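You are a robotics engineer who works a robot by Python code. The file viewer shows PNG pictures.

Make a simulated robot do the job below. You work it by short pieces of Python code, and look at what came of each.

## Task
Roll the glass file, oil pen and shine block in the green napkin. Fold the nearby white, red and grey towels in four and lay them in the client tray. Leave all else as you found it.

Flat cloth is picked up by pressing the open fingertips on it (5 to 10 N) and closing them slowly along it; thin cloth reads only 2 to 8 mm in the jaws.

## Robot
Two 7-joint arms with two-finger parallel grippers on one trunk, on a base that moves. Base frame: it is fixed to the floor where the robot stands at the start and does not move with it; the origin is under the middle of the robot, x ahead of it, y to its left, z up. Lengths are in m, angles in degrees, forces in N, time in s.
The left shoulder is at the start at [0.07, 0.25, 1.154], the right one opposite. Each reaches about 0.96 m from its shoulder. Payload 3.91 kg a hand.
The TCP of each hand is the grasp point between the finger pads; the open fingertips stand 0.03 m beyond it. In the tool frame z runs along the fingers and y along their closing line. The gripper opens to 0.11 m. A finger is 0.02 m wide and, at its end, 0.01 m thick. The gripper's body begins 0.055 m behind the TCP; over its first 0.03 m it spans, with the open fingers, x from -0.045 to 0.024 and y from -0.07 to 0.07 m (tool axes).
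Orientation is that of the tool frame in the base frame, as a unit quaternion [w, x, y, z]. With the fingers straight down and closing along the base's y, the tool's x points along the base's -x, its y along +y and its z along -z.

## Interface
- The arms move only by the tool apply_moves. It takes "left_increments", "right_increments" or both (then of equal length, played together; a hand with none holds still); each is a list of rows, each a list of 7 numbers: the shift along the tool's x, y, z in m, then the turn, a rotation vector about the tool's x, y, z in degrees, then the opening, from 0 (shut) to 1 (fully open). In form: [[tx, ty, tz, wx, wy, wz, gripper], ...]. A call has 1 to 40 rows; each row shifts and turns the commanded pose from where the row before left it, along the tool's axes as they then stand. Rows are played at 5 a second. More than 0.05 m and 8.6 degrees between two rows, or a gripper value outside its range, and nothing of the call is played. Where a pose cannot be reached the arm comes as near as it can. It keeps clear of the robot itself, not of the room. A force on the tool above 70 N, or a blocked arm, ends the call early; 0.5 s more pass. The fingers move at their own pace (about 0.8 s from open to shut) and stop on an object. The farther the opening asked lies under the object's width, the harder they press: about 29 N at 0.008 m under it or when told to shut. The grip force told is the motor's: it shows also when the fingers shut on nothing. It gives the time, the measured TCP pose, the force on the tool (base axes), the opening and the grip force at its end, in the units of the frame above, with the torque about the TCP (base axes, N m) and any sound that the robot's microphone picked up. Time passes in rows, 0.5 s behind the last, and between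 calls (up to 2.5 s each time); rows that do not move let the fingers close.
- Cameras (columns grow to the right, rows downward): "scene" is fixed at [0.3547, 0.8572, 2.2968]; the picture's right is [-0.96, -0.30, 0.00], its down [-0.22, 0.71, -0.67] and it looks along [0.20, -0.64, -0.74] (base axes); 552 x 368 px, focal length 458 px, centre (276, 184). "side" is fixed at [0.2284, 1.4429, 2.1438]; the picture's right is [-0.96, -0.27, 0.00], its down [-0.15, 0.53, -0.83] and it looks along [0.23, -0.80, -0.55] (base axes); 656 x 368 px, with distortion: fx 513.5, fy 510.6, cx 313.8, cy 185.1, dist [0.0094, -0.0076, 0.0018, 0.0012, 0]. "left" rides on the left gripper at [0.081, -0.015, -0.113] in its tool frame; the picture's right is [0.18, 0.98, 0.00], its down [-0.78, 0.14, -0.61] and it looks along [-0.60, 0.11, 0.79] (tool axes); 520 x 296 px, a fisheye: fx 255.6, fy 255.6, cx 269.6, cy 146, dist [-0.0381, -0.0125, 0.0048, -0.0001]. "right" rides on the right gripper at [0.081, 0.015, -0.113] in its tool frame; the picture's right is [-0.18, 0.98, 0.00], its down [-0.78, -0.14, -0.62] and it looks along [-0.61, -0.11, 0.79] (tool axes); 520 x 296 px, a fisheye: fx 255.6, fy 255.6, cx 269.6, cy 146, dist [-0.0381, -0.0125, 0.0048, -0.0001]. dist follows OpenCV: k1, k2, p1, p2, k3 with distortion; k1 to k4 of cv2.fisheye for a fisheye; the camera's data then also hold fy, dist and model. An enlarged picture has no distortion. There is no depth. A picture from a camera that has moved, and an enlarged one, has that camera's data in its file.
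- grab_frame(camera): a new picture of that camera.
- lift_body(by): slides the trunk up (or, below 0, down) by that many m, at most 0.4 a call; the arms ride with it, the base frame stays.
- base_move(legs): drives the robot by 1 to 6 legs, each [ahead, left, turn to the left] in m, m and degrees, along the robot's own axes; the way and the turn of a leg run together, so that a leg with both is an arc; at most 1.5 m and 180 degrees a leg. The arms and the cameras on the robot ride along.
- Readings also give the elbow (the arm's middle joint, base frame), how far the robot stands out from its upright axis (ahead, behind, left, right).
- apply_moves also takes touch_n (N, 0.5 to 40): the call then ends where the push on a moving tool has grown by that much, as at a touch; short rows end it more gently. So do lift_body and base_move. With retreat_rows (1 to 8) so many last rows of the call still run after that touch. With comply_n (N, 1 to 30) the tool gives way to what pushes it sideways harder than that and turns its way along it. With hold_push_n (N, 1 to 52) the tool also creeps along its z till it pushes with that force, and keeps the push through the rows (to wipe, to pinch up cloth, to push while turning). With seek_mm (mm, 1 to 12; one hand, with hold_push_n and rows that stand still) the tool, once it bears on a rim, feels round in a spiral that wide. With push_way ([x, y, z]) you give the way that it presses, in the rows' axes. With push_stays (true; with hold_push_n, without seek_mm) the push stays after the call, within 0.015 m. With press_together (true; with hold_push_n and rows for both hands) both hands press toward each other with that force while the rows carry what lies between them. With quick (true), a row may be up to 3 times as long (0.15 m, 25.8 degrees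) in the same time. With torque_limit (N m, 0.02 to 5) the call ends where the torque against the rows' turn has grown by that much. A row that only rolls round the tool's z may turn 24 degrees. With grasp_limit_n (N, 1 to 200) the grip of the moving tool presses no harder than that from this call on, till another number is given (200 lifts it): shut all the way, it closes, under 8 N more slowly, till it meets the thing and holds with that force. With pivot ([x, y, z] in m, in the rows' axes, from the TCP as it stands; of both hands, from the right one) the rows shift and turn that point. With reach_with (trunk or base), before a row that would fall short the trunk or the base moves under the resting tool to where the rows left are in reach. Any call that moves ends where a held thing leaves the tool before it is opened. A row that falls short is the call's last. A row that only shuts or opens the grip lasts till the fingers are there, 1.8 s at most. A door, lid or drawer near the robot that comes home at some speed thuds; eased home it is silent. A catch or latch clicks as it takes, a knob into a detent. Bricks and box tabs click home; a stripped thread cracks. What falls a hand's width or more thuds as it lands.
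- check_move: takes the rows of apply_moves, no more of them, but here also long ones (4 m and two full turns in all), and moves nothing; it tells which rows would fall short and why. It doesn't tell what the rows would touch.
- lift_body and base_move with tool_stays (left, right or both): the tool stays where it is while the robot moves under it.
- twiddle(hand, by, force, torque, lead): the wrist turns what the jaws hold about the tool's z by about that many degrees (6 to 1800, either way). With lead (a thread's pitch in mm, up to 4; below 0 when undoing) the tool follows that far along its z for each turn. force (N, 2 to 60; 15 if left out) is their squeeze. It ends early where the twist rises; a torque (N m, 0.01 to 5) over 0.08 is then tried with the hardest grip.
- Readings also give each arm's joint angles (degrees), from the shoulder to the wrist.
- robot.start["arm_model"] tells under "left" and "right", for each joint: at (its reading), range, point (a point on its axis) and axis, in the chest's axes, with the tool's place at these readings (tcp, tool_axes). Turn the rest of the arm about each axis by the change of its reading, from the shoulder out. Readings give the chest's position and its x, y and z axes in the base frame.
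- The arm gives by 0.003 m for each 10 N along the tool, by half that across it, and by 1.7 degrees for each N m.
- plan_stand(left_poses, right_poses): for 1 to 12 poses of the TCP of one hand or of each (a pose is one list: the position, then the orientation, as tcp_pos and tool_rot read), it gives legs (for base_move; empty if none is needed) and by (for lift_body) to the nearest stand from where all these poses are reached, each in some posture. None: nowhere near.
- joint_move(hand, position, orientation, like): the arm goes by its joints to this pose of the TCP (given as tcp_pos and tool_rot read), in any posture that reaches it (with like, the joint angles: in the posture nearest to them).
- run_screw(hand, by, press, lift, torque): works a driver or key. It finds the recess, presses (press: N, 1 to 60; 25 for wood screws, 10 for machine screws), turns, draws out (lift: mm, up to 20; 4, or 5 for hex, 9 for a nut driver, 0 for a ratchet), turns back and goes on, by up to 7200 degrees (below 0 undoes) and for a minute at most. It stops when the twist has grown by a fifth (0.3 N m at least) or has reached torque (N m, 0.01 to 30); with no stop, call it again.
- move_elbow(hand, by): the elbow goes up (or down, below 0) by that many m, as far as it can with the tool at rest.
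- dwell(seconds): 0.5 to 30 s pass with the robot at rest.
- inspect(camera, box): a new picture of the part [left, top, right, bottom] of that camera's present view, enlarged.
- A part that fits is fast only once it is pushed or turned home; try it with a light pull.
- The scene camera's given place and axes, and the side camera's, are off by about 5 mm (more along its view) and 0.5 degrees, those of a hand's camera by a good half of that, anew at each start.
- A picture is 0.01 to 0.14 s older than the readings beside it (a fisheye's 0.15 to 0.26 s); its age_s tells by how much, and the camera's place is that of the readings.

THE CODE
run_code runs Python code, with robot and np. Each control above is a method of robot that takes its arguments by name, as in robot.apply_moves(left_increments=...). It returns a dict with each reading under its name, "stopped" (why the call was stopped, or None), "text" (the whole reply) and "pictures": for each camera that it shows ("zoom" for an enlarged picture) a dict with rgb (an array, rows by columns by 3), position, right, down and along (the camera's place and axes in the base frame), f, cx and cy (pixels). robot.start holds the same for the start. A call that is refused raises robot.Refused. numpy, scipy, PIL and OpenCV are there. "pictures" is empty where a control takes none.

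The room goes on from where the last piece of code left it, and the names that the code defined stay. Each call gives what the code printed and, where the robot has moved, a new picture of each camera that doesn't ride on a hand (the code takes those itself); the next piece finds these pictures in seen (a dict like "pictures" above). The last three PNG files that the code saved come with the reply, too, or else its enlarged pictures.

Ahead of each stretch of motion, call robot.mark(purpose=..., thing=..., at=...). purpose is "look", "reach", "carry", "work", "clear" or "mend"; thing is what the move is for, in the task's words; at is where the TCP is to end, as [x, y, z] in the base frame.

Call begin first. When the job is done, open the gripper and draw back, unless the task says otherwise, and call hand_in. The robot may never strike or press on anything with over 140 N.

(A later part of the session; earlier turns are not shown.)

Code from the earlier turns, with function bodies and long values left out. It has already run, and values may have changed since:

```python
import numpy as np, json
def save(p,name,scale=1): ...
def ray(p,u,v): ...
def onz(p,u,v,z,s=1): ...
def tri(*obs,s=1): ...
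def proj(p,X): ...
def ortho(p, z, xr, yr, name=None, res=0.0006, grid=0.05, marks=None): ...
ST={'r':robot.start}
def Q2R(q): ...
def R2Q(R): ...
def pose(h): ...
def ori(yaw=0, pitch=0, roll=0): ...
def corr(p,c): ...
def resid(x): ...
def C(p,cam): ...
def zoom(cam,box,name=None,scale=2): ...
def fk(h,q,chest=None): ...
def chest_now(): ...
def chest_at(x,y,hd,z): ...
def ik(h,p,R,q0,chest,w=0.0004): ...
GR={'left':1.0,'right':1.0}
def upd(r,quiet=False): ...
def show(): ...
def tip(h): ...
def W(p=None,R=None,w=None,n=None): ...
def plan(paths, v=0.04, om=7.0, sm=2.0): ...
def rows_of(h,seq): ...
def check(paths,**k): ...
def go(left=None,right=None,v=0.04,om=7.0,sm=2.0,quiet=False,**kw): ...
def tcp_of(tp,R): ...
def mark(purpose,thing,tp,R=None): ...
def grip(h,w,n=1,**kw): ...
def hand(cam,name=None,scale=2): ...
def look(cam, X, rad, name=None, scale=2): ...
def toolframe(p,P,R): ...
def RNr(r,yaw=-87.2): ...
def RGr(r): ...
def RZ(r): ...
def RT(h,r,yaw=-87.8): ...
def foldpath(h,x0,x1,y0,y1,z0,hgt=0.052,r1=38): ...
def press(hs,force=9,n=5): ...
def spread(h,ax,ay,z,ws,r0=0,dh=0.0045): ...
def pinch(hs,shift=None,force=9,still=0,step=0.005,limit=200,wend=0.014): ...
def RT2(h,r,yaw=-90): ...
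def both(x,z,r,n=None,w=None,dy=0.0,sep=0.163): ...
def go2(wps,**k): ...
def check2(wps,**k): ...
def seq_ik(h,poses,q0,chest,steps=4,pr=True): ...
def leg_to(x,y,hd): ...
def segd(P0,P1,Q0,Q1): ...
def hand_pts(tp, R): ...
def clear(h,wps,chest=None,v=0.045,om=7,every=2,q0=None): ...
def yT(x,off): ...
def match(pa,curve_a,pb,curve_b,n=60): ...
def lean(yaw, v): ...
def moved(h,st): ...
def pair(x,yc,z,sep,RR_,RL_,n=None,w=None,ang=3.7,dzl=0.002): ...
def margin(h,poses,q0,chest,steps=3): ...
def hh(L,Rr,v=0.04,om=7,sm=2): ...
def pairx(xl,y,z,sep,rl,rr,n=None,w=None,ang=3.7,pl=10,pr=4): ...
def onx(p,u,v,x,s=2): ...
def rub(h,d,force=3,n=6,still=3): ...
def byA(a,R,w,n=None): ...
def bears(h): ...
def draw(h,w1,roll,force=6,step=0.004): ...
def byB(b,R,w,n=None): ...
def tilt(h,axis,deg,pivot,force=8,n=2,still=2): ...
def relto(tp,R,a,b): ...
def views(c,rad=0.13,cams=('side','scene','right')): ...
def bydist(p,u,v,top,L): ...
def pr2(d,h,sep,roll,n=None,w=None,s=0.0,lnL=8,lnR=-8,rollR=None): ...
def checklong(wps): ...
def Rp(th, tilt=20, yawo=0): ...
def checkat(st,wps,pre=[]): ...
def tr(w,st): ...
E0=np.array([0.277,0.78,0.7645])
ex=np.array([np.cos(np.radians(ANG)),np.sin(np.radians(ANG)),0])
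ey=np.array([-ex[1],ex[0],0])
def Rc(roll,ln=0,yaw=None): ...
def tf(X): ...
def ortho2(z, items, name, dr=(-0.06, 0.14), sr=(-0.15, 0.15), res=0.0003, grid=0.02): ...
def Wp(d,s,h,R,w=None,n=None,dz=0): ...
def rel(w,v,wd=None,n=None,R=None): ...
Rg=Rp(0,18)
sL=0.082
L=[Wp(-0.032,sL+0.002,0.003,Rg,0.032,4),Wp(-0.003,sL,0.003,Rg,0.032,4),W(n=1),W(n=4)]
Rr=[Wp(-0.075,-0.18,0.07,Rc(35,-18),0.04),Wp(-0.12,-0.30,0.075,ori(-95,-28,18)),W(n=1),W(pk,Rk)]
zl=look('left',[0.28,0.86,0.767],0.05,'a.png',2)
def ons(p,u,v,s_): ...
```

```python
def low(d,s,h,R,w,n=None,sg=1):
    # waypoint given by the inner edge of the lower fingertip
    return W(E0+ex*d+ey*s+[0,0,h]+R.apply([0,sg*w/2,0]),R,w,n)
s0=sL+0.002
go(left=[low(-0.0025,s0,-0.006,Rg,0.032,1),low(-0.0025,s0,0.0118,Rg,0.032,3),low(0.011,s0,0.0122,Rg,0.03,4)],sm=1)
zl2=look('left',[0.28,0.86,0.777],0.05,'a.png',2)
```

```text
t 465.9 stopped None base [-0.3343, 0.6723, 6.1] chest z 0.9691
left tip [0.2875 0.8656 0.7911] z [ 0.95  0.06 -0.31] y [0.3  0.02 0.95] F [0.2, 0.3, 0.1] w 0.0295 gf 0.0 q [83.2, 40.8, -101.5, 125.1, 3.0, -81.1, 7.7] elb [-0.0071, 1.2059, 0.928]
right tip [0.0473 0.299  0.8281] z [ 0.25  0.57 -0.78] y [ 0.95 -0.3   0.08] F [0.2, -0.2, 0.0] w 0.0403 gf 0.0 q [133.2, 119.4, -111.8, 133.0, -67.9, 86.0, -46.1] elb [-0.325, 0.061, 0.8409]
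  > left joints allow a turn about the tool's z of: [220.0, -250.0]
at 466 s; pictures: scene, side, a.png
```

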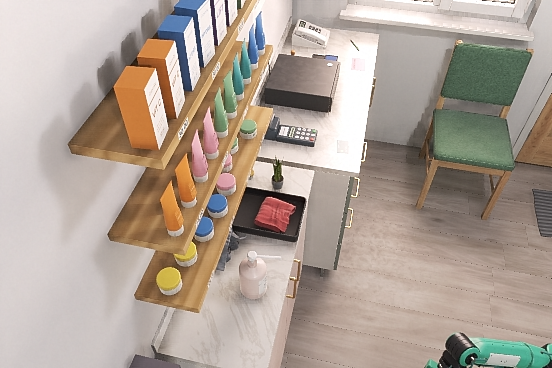

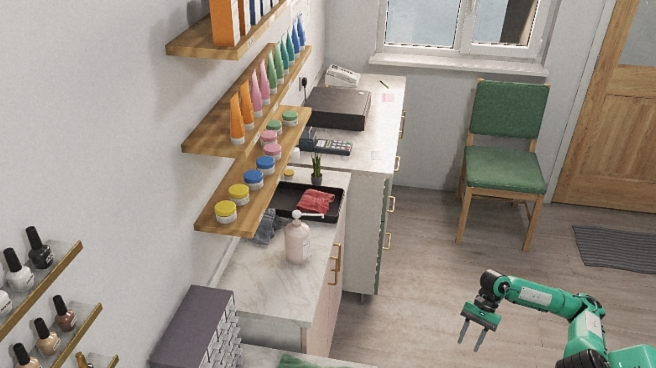

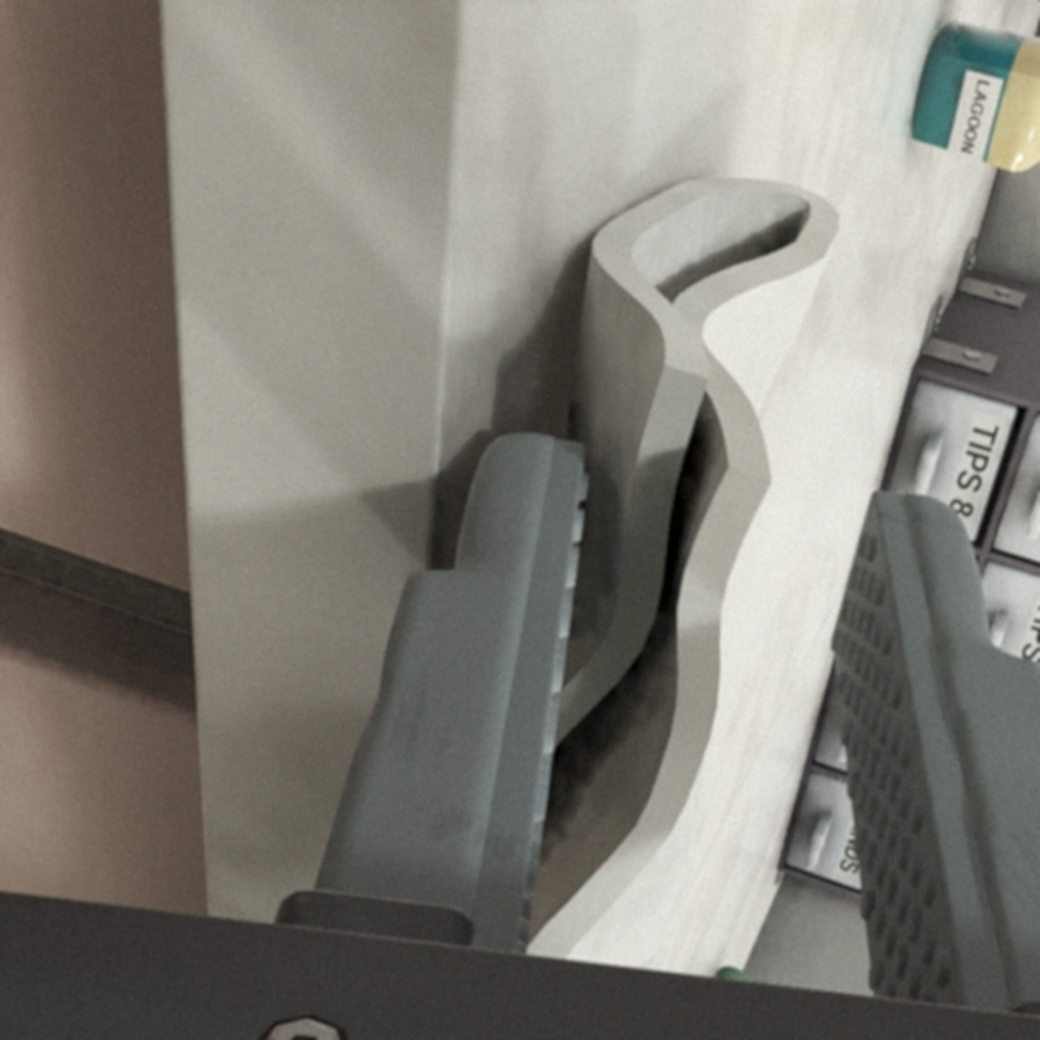

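```python
show();print(GR,tf(tip('left')))
zl2=look('left',[0.28,0.86,0.777],0.05,'a.png',2)
hand('left','b.png',2)
for s_ in(0.10,0.104,0.108): print('bottom',ons(zl2,686,373,s_))
for s_ in(0.088,0.092,0.096): print('top',ons(zl2,748,475,s_))
print('lower finger',ons(zl2,583,445,0.094),'upper',ons(zl2,878,495,0.094))
```

```text
t 465.9 stopped None base [-0.3343, 0.6723, 6.1] chest z 0.9691
left tip [0.2875 0.8656 0.7911] z [ 0.95  0.06 -0.31] y [0.3  0.02 0.95] F [0.2, 0.3, 0.1] w 0.0295 gf 0.0 q [83.2, 40.8, -101.5, 125.1, 3.0, -81.1, 7.7] elb [-0.0071, 1.2059, 0.928]
right tip [0.0473 0.299  0.8281] z [ 0.25  0.57 -0.78] y [ 0.95 -0.3   0.08] F [0.2, -0.2, 0.0] w 0.0403 gf 0.0 q [133.2, 119.4, -111.8, 133.0, -67.9, 86.0, -46.1] elb [-0.325, 0.061, 0.8409]
  > left joints allow a turn about the tool's z of: [220.0, -250.0]
{'left': 0.2727272727272727, 'right': 0.36363636363636376} [0.0163 0.0847 0.0266]
bottom [0.0192 0.1    0.0204]
bottom [0.0104 0.104  0.0226]
bottom [0.0017 0.108  0.0248]
top [0.0247 0.088  0.0282]
top [0.017  0.092  0.0297]
top [0.0093 0.096  0.0311]
lower finger [0.0085 0.094  0.0138] upper [0.0176 0.094  0.0435]
at 466 s; pictures: a.png, b.png
```

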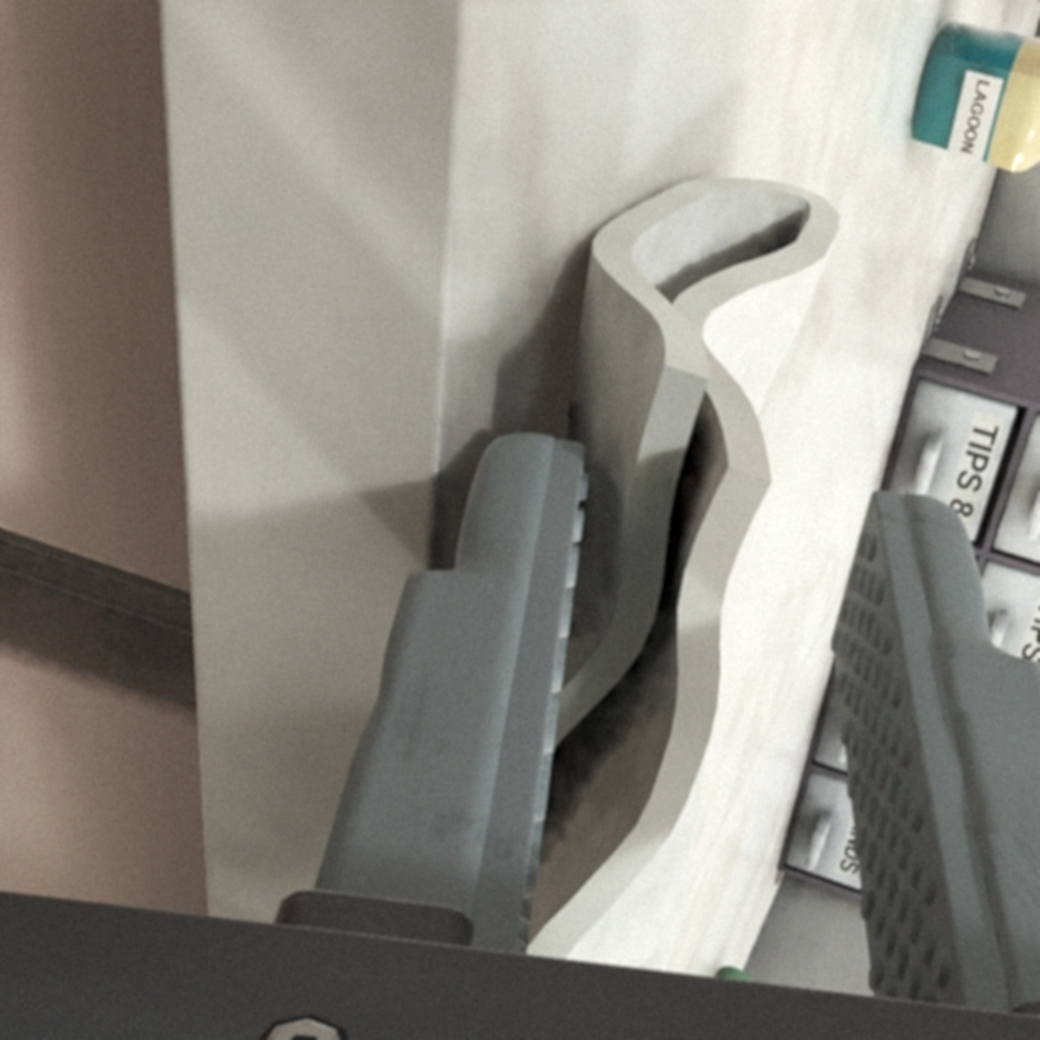

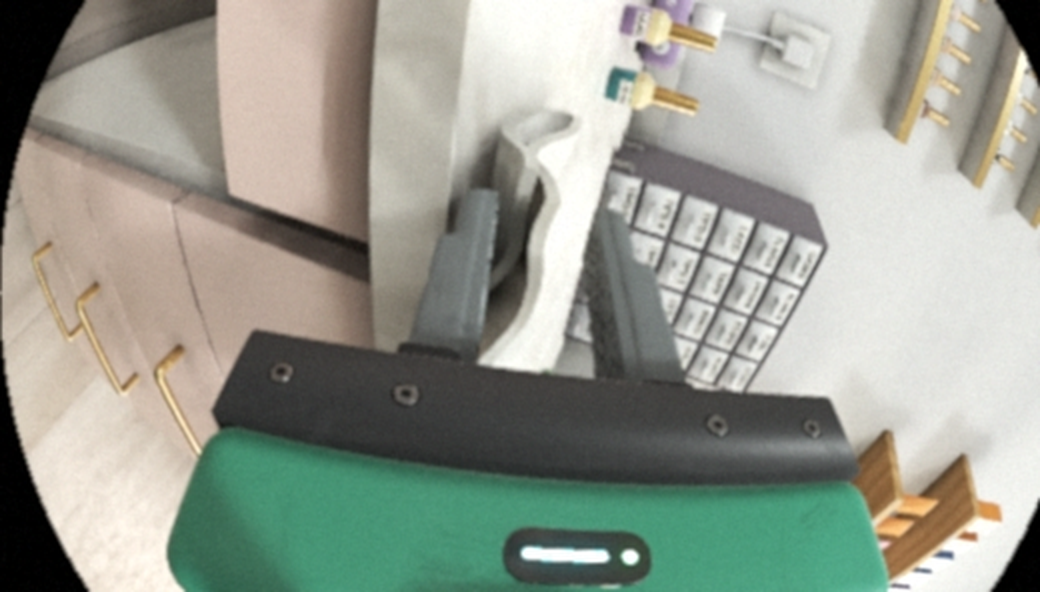

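```python
Rs=Rp(0,42)
mark('mend','white towel',low(0.011,s0,0.0098,Rs,0.005)['p'],Rs)
go(left=[low(0.0115,s0,0.0102,Rs,0.032,4)],sm=1,quiet=True)
zl2=look('left',[0.285,0.86,0.78],0.05,'a.png',2)
go(left=[low(0.0115,s0,0.0102,Rs,0.014,4)],sm=1,quiet=True)
zl3=look('left',[0.285,0.86,0.78],0.05,'b.png',2)
show()
```

```text
t 468.9 stopped None base [-0.3343, 0.6723, 6.1] chest z 0.9694
left tip [0.2875 0.8653 0.7798] z [ 0.74  0.06 -0.67] y [0.67 0.04 0.74] F [0.7, 0.1, 0.2] w 0.0135 gf 0.0 q [89.7, 39.9, -96.3, 119.6, 38.4, -77.4, -4.3] elb [0.0011, 1.202, 0.966]
right tip [0.0473 0.299  0.8281] z [ 0.25  0.57 -0.78] y [ 0.95 -0.3   0.08] F [0.2, -0.1, -0.1] w 0.0403 gf 0.1 q [133.2, 119.4, -111.8, 133.1, -67.9, 86.0, -46.1] elb [-0.325, 0.061, 0.8409]
  > left joints allow a turn about the tool's z of: [200.0, -250.0]
at 469 s; pictures: scene, side, a.png, b.png
```

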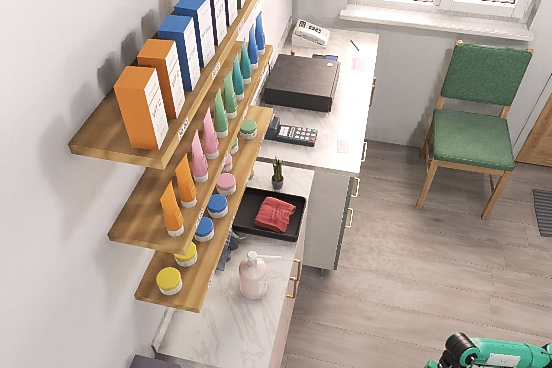

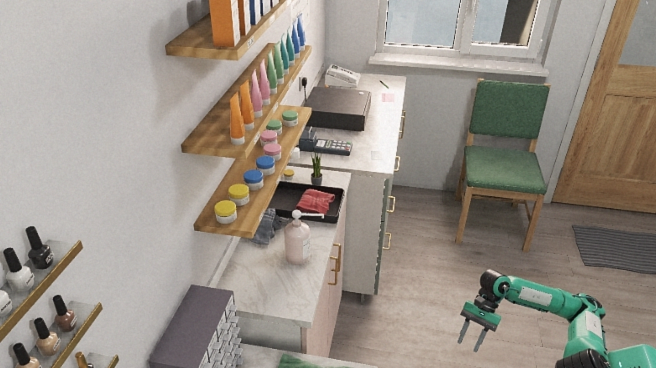

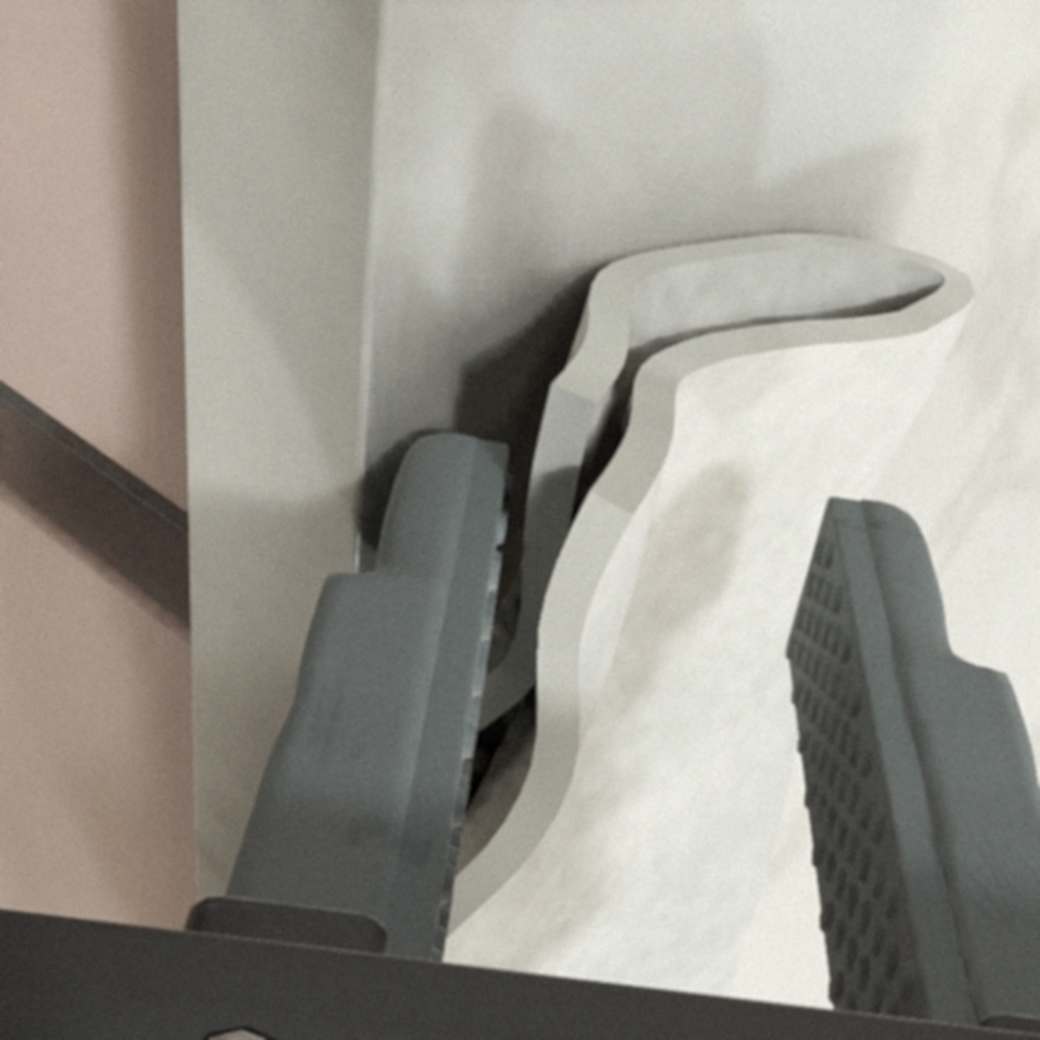

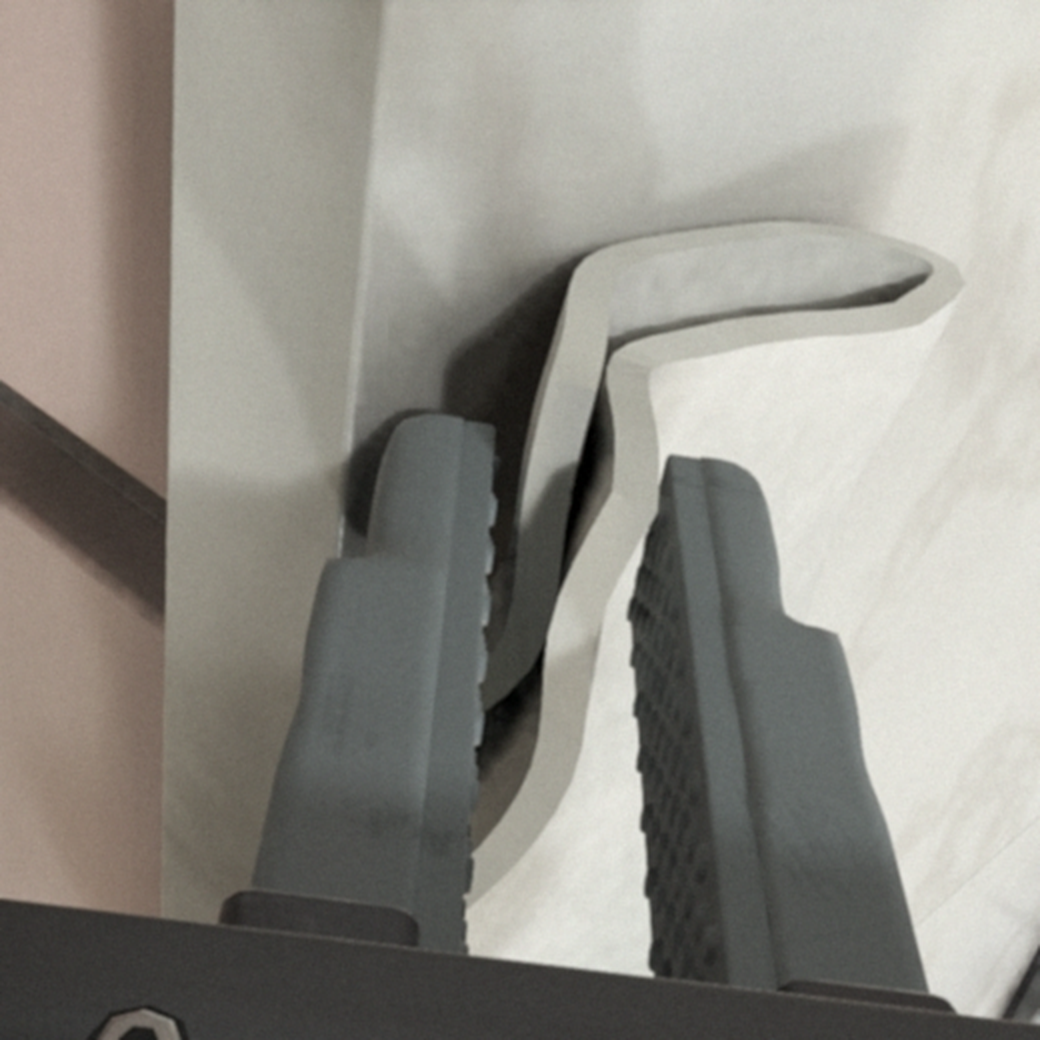

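```python
g=GR['left']
r=robot.apply_moves(left_increments=[[0,0,0.002,0,0,0,g],[0,-0.002,0,0,0,0,0],[0,0,0,0,0,0,0]],grasp_limit_n=200);GR['left']=0.0;upd(r)
zl3=look('left',[0.285,0.86,0.78],0.05,'a.png',2)
hand('left','b.png',2);print(tf(tip('left')))
```

```text
t 469.7 stopped None base [-0.3343, 0.6723, 6.1] chest z 0.9694
left tip [0.2872 0.8648 0.7775] z [ 0.74  0.05 -0.67] y [0.67 0.05 0.74] F [0.8, 0.3, 0.6] w 0.0061 gf 9.2 q [89.3, 40.0, -96.3, 119.7, 37.9, -77.0, -4.0] elb [-0.0001, 1.203, 0.9629]
right tip [0.0473 0.2989 0.8281] z [ 0.25  0.57 -0.78] y [ 0.95 -0.3   0.08] F [0.3, -0.2, 0.0] w 0.0403 gf 0.0 q [133.2, 119.4, -111.8, 133.1, -67.9, 86.0, -46.1] elb [-0.325, 0.061, 0.8409]
  > left joints allow a turn about the tool's z of: [200.0, -250.0]
[0.0159 0.0839 0.013 ]
at 470 s; pictures: scene, side, a.png, b.png
```

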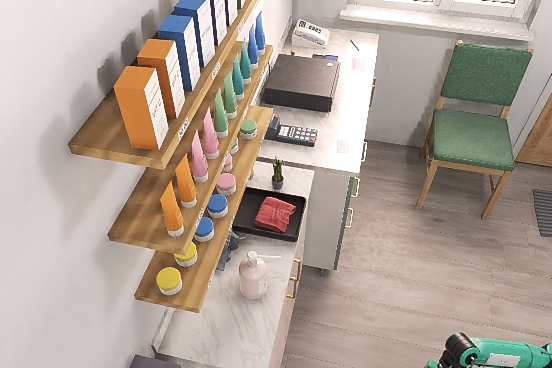

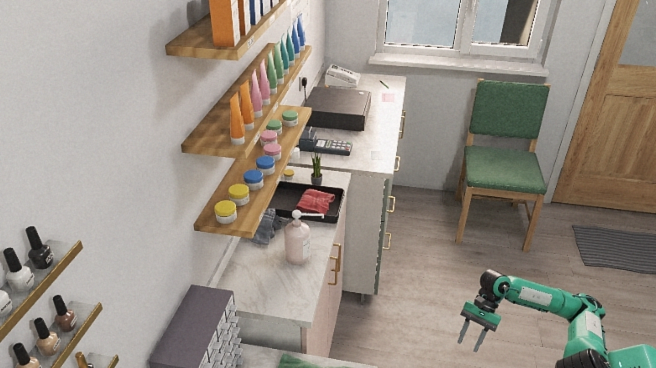

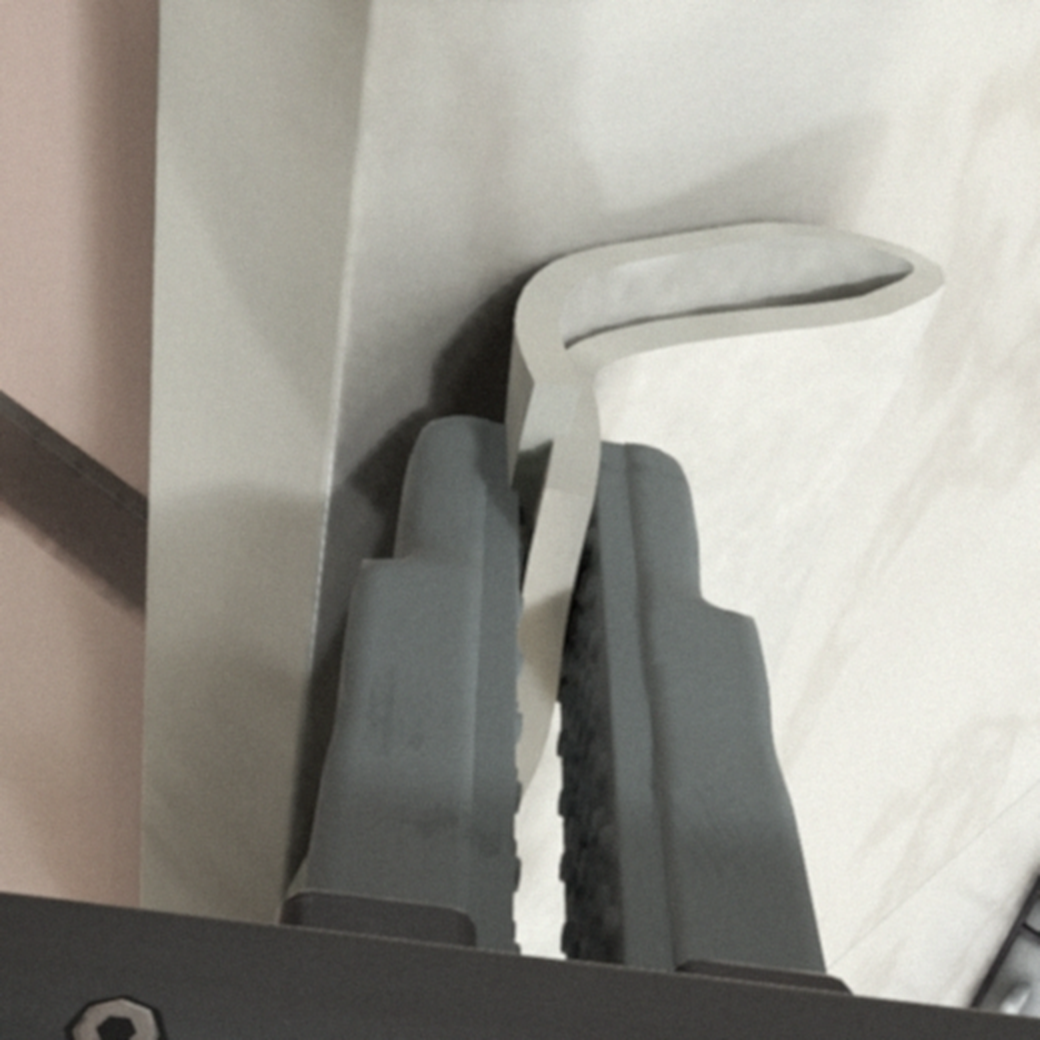

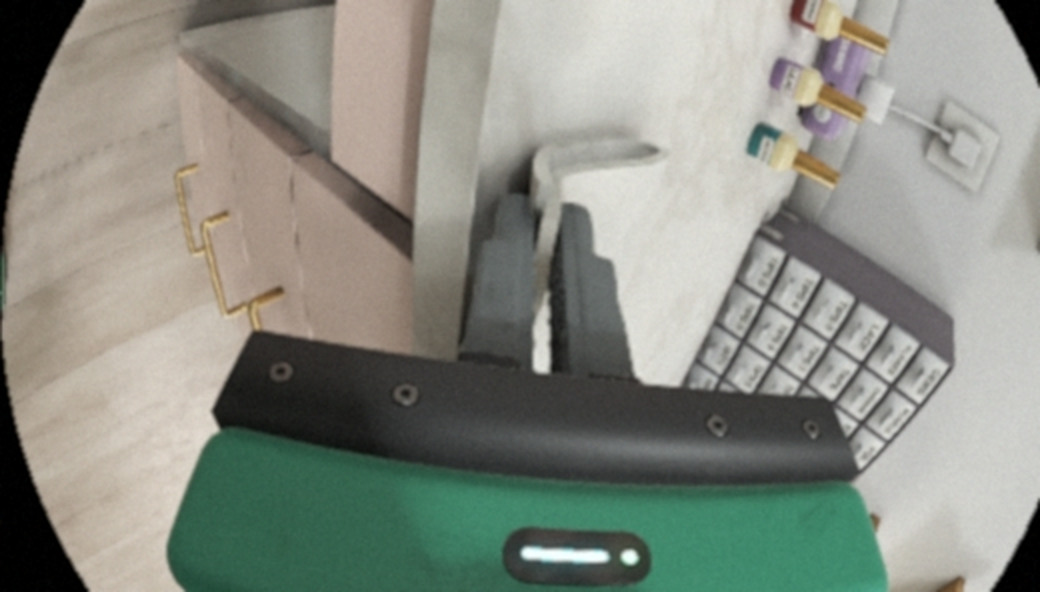

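```python
PT=[Wp(0.009,0.077,0.032,Rp(18,20)),Wp(0.003,0.053,0.060,Rp(50,7)),Wp(-0.001,0.008,0.076,Rp(90,3)),Wp(-0.004,-0.040,0.062,Rp(130,7)),Wp(-0.005,-0.067,0.038,Rp(162,14)),Wp(-0.005,-0.075,0.023,Rp(180,20))]
check({'left':PT},om=8);clear('left',PT)
```

```text
27 rows: every row is in reach
end q [ 124.   -9. -140.  116.   36.  -74. -122.] joint margin 7.0
   nozzle (np.float64(0.673), 'hand', 29, array([0.048, 0.885, 1.178]))
   lotion (np.float64(0.652), 'hand', 29, array([0.048, 0.885, 1.178]))
   shelf (np.float64(0.646), 'hand', 26, array([0.058, 0.905, 1.165]))
   plant (np.float64(1.089), 'hand', 29, array([0.048, 0.885, 1.178]))
   roll (np.float64(0.199), 'hand', 29, array([0.048, 0.885, 1.178]))
   counter (np.float64(0.404), 'hand', 29, array([0.048, 0.885, 1.178]))
   chest (np.float64(0.44), 'hand', 16, array([0.071, 1.056, 1.08 ]))
   rim (np.float64(0.818), 'hand', 29, array([0.048, 0.885, 1.178]))
at 470 s; pictures: scene, side
```

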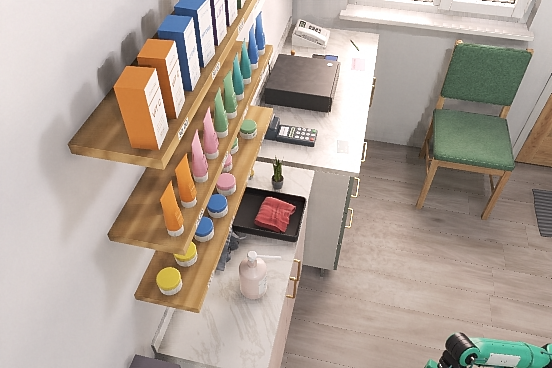

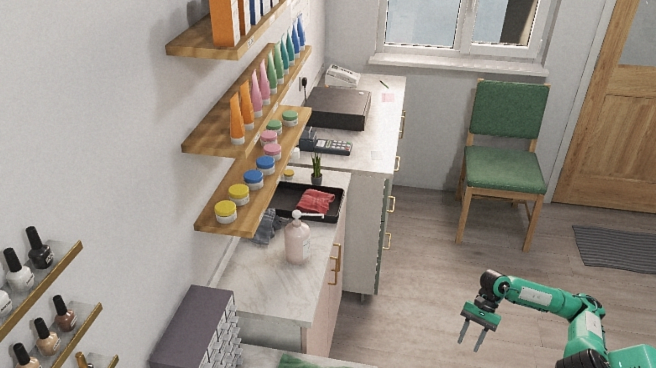

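```python
mark('mend','white towel',PT[-1]['p'],PT[-1]['R'])
go(left=PT[:3],om=8,v=0.02)
zl=look('left',E0+[0.03,0,0.02],0.12,'a.png',2)
hand('left','b.png',2)
```

```text
t 473.3 stopped None base [-0.3343, 0.6723, 6.1] chest z 0.9686
left tip [0.2755 0.7883 0.8399] z [ 1.    0.07 -0.05] y [ 0.07 -1.   -0.01] F [1.0, 0.3, 0.3] w 0.0049 gf 28.7 q [106.7, 17.9, -127.7, 124.4, 3.6, -96.7, -54.1] elb [0.0671, 1.0749, 1.0681]
right tip [0.0473 0.299  0.8282] z [ 0.25  0.57 -0.78] y [ 0.95 -0.3   0.08] F [0.2, -0.1, 0.0] w 0.0403 gf 0.1 q [133.2, 119.3, -111.6, 133.1, -67.8, 86.0, -45.9] elb [-0.324, 0.0609, 0.8409]
  > left joints allow a turn about the tool's z of: [140.0, -330.0]
at 473 s; pictures: scene, side, a.png, b.png
```

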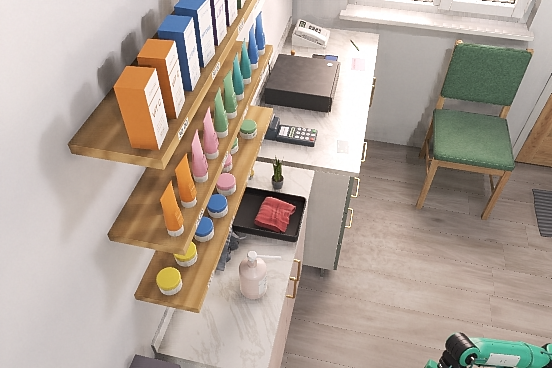

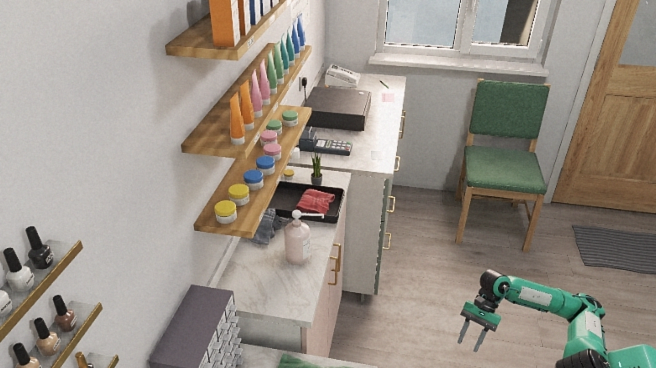

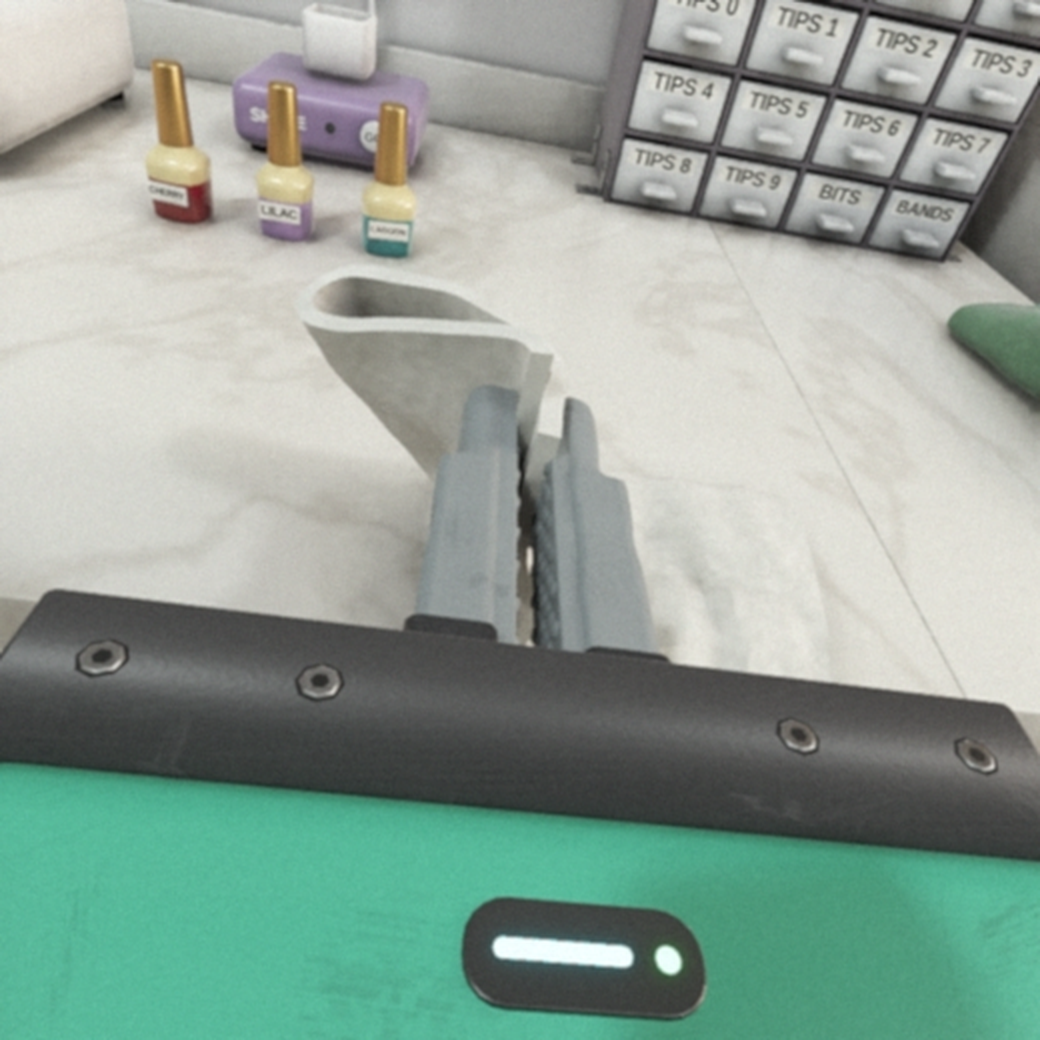

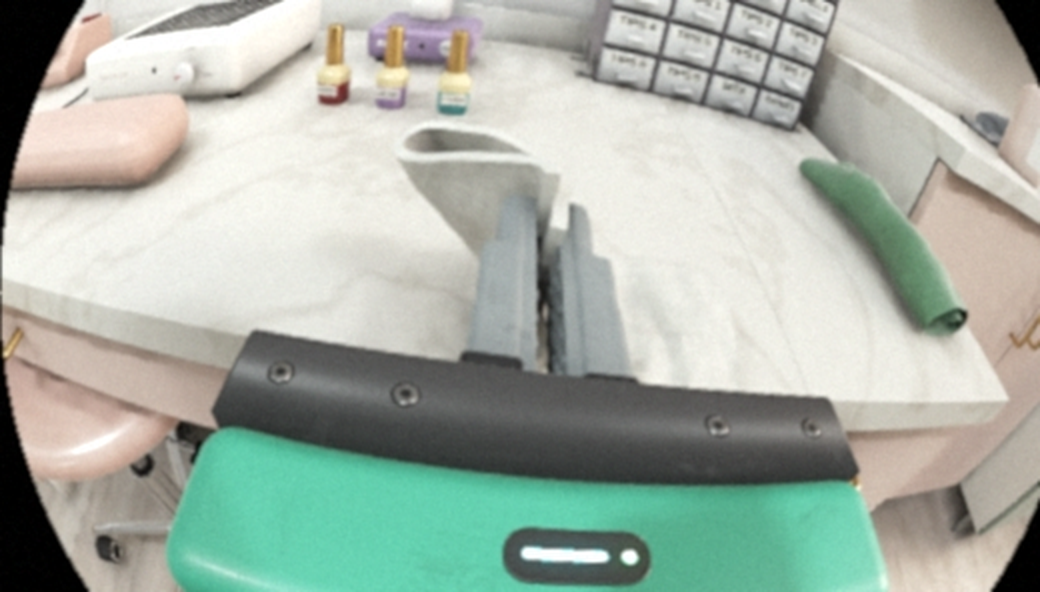

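```python
z=look('left',E0+ex*0.05+ey*(-0.07),0.06,None,2)
im=z['rgb'].astype(float);g_=im.mean(2);lo_,hi_=np.percentile(g_[g_>170],[2,99.5]);z2=dict(z);z2['rgb']=np.clip((im-lo_+8)/(hi_-lo_+8)*255,0,255).astype(np.uint8)
save(z2,'a.png',2)
ortho2(0.008,[(z2,0)],'b.png',dr=(-0.02,0.14),sr=(-0.15,0.03),res=0.0002)
```

```text
at 473 s; pictures: a.png, b.png
```

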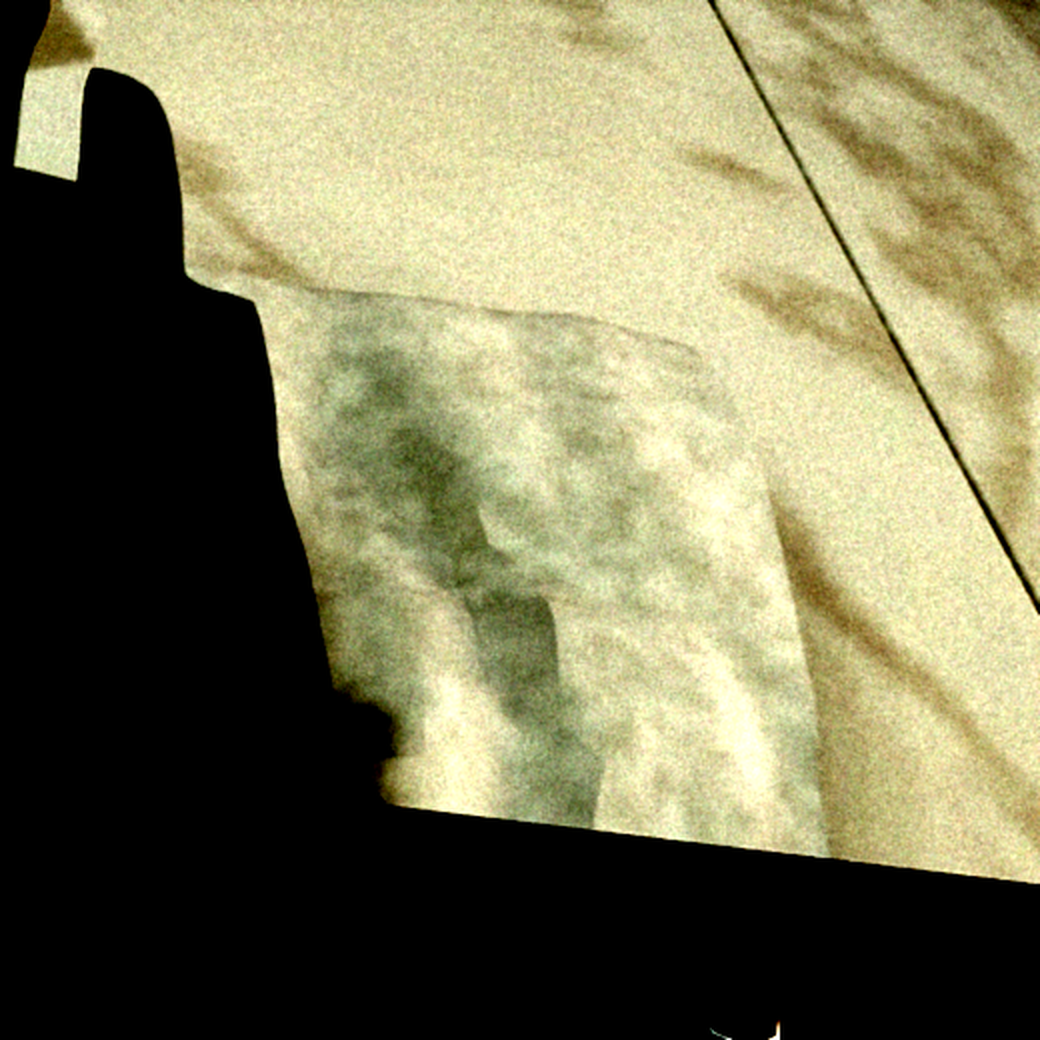

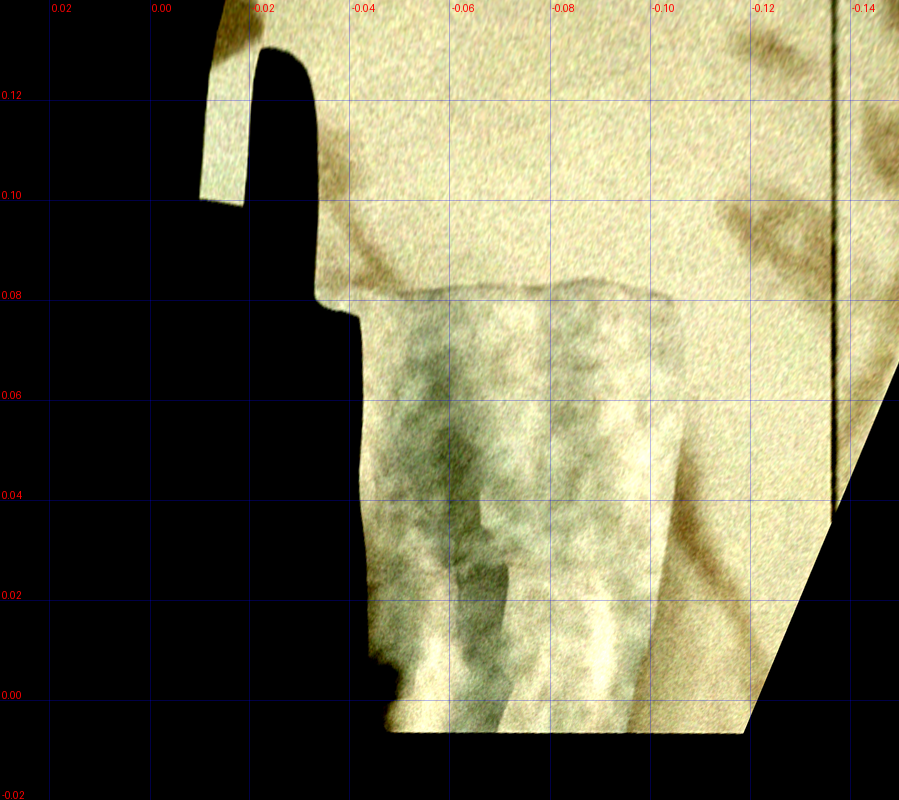

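```python
go(left=PT[3:5],om=8,v=0.02)
zl=look('left',E0+ex*0.03+ey*(-0.05)+[0,0,0.02],0.09,'a.png',2)
hand('left','b.png',2)
```

```text
t 476.0 stopped None base [-0.3343, 0.6723, 6.1] chest z 0.9697
left tip [0.2771 0.7119 0.8025] z [ 0.97  0.07 -0.24] y [-0.21 -0.33 -0.92] F [0.7, 0.3, 0.3] w 0.0049 gf 29.5 q [113.7, 1.1, -130.9, 117.2, 25.4, -88.4, -114.9] elb [0.079, 0.96, 1.1188]
right tip [0.0473 0.299  0.8282] z [ 0.25  0.57 -0.78] y [ 0.95 -0.3   0.08] F [0.4, -0.2, 0.0] w 0.0403 gf 0.1 q [133.1, 119.3, -111.7, 133.2, -67.9, 85.9, -46.0] elb [-0.325, 0.0611, 0.8421]
  > left joints allow a turn about the tool's z of: [70.0, -340.0]
at 476 s; pictures: scene, side, a.png, b.png
```

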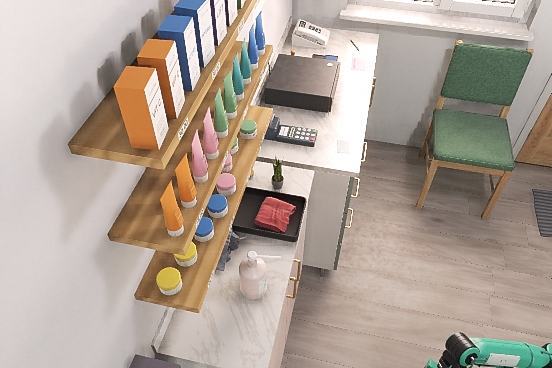

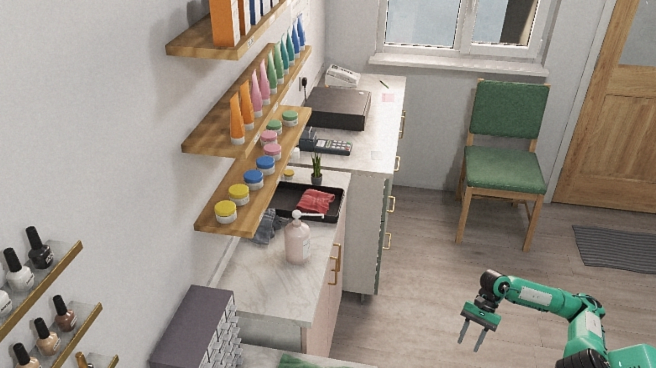

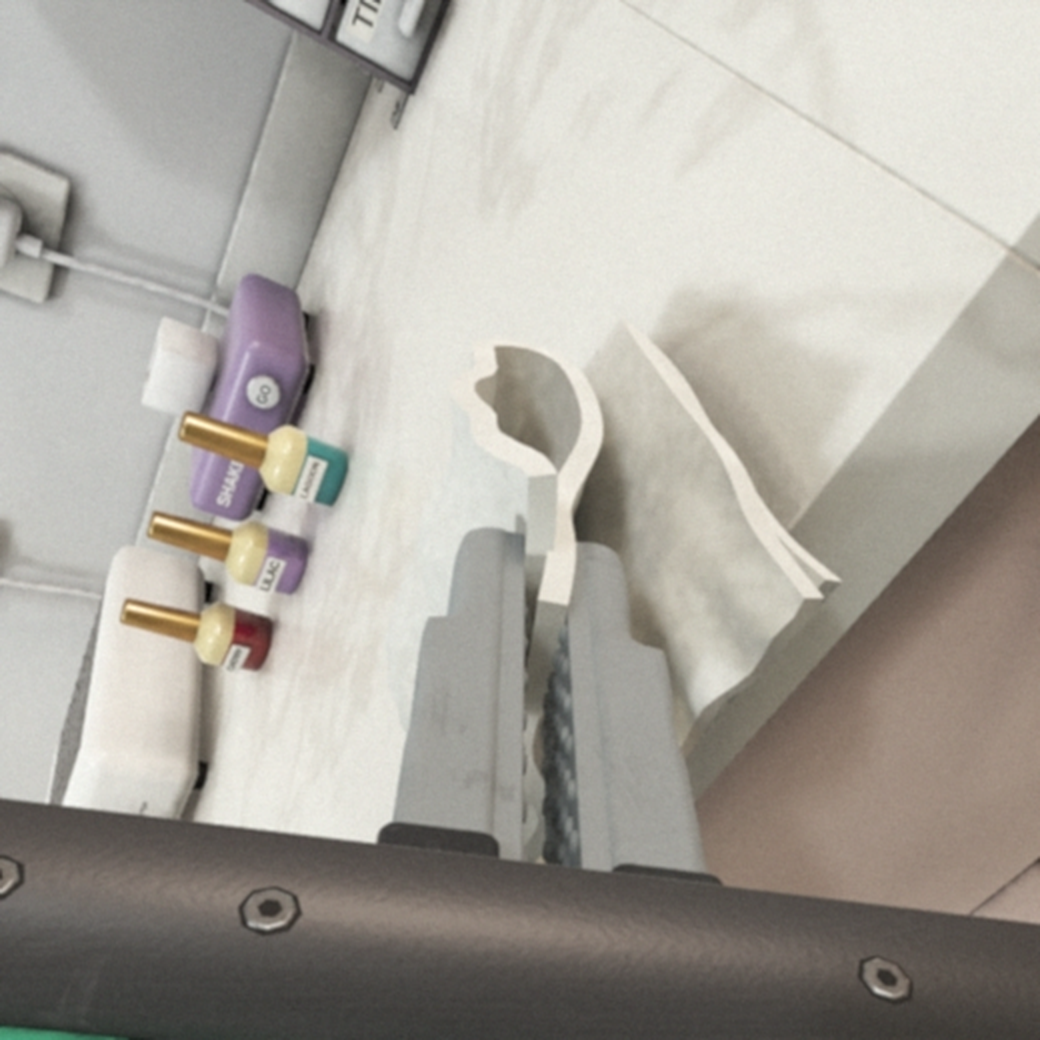

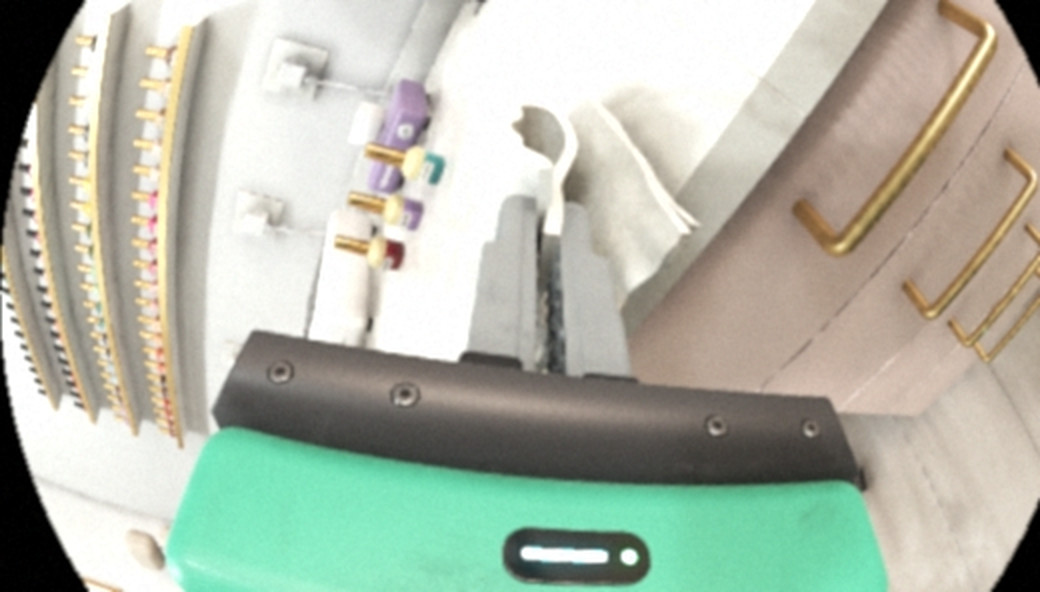

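```python
def onh(p,u,v,h):
    o,d=ray(p,(u+0.5)/2-0.5,(v+0.5)/2-0.5);t=(E0[2]+h-o[2])/d[2];return tf(o+d*t)
for h in(0.0,0.003,0.006): print(h,'lower corners',onh(zl,831,583,h),onh(zl,814,597,h+0.004),'far',onh(zl,625,322,h+0.003),'edge',onh(zl,900,382,h))
for s_ in(-0.075,-0.08,-0.085,-0.09): print('held',ons(zl,553,603,s_),ons(zl,540,476,s_))
print(tf(tip('left')))
```

```text
0.0 lower corners [-0.0225 -0.0949  0.    ] [-0.0256 -0.093   0.004 ] far [ 0.0833 -0.0927  0.003 ] edge [-0.0051 -0.1232  0.    ]
0.003 lower corners [-0.0255 -0.0962  0.003 ] [-0.0286 -0.0943  0.007 ] far [ 0.0773 -0.094   0.006 ] edge [-0.0086 -0.1237  0.003 ]
0.006 lower corners [-0.0285 -0.0974  0.006 ] [-0.0317 -0.0957  0.01  ] far [ 0.0713 -0.0953  0.009 ] edge [-0.0121 -0.1241  0.006 ]
held [-0.0219 -0.075   0.0418] [ 0.0212 -0.075   0.033 ]
held [-0.0303 -0.08    0.0471] [ 0.0094 -0.08    0.0389]
held [-0.0388 -0.085   0.0524] [-0.0023 -0.085   0.0449]
held [-0.0473 -0.09    0.0576] [-0.0141 -0.09    0.0508]
[-0.0045 -0.068   0.038 ]
at 476 s; pictures: none, as the robot has not moved
```

```python
Re=Rp(180,17)
a=Wp(-0.008,-0.078,0.021,Re,n=4)
go(left=[a],sm=1.5,quiet=True)
zl=look('left',E0+ex*0.02+ey*(-0.07)+[0,0,0.015],0.07,'a.png',2)
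mark('clear','white towel',rel(a,[0,-0.01,-0.03])['p'],Re)
go(left=[rel(a,[0,-0.008,0],0.021,3),rel(a,[0,-0.010,-0.022],0.028,4),Wp(-0.036,-0.072,0.018,Re,0.042,3)],sm=1.5)
zl2=look('left',E0+ex*0.02+ey*(-0.07)+[0,0,0.015],0.07,'b.png',2)
```

```text
t 480.4 stopped None base [-0.3343, 0.6723, 6.1] chest z 0.9696
left tip [0.2459 0.7054 0.7832] z [ 0.95  0.07 -0.29] y [-0.29 -0.02 -0.96] F [0.6, 0.2, 0.1] w 0.0406 gf 0.0 q [114.4, -2.1, -131.8, 120.2, 29.2, -89.6, -129.3] elb [0.0789, 0.9382, 1.123]
right tip [0.0473 0.2989 0.8281] z [ 0.25  0.57 -0.78] y [ 0.95 -0.3   0.08] F [0.2, 0.0, -0.1] w 0.0403 gf 0.2 q [133.1, 119.3, -111.7, 133.2, -67.9, 85.9, -45.9] elb [-0.3239, 0.0611, 0.8419]
  > left joints allow a turn about the tool's z of: [60.0, -350.0]
at 480 s; pictures: scene, side, a.png, b.png
```

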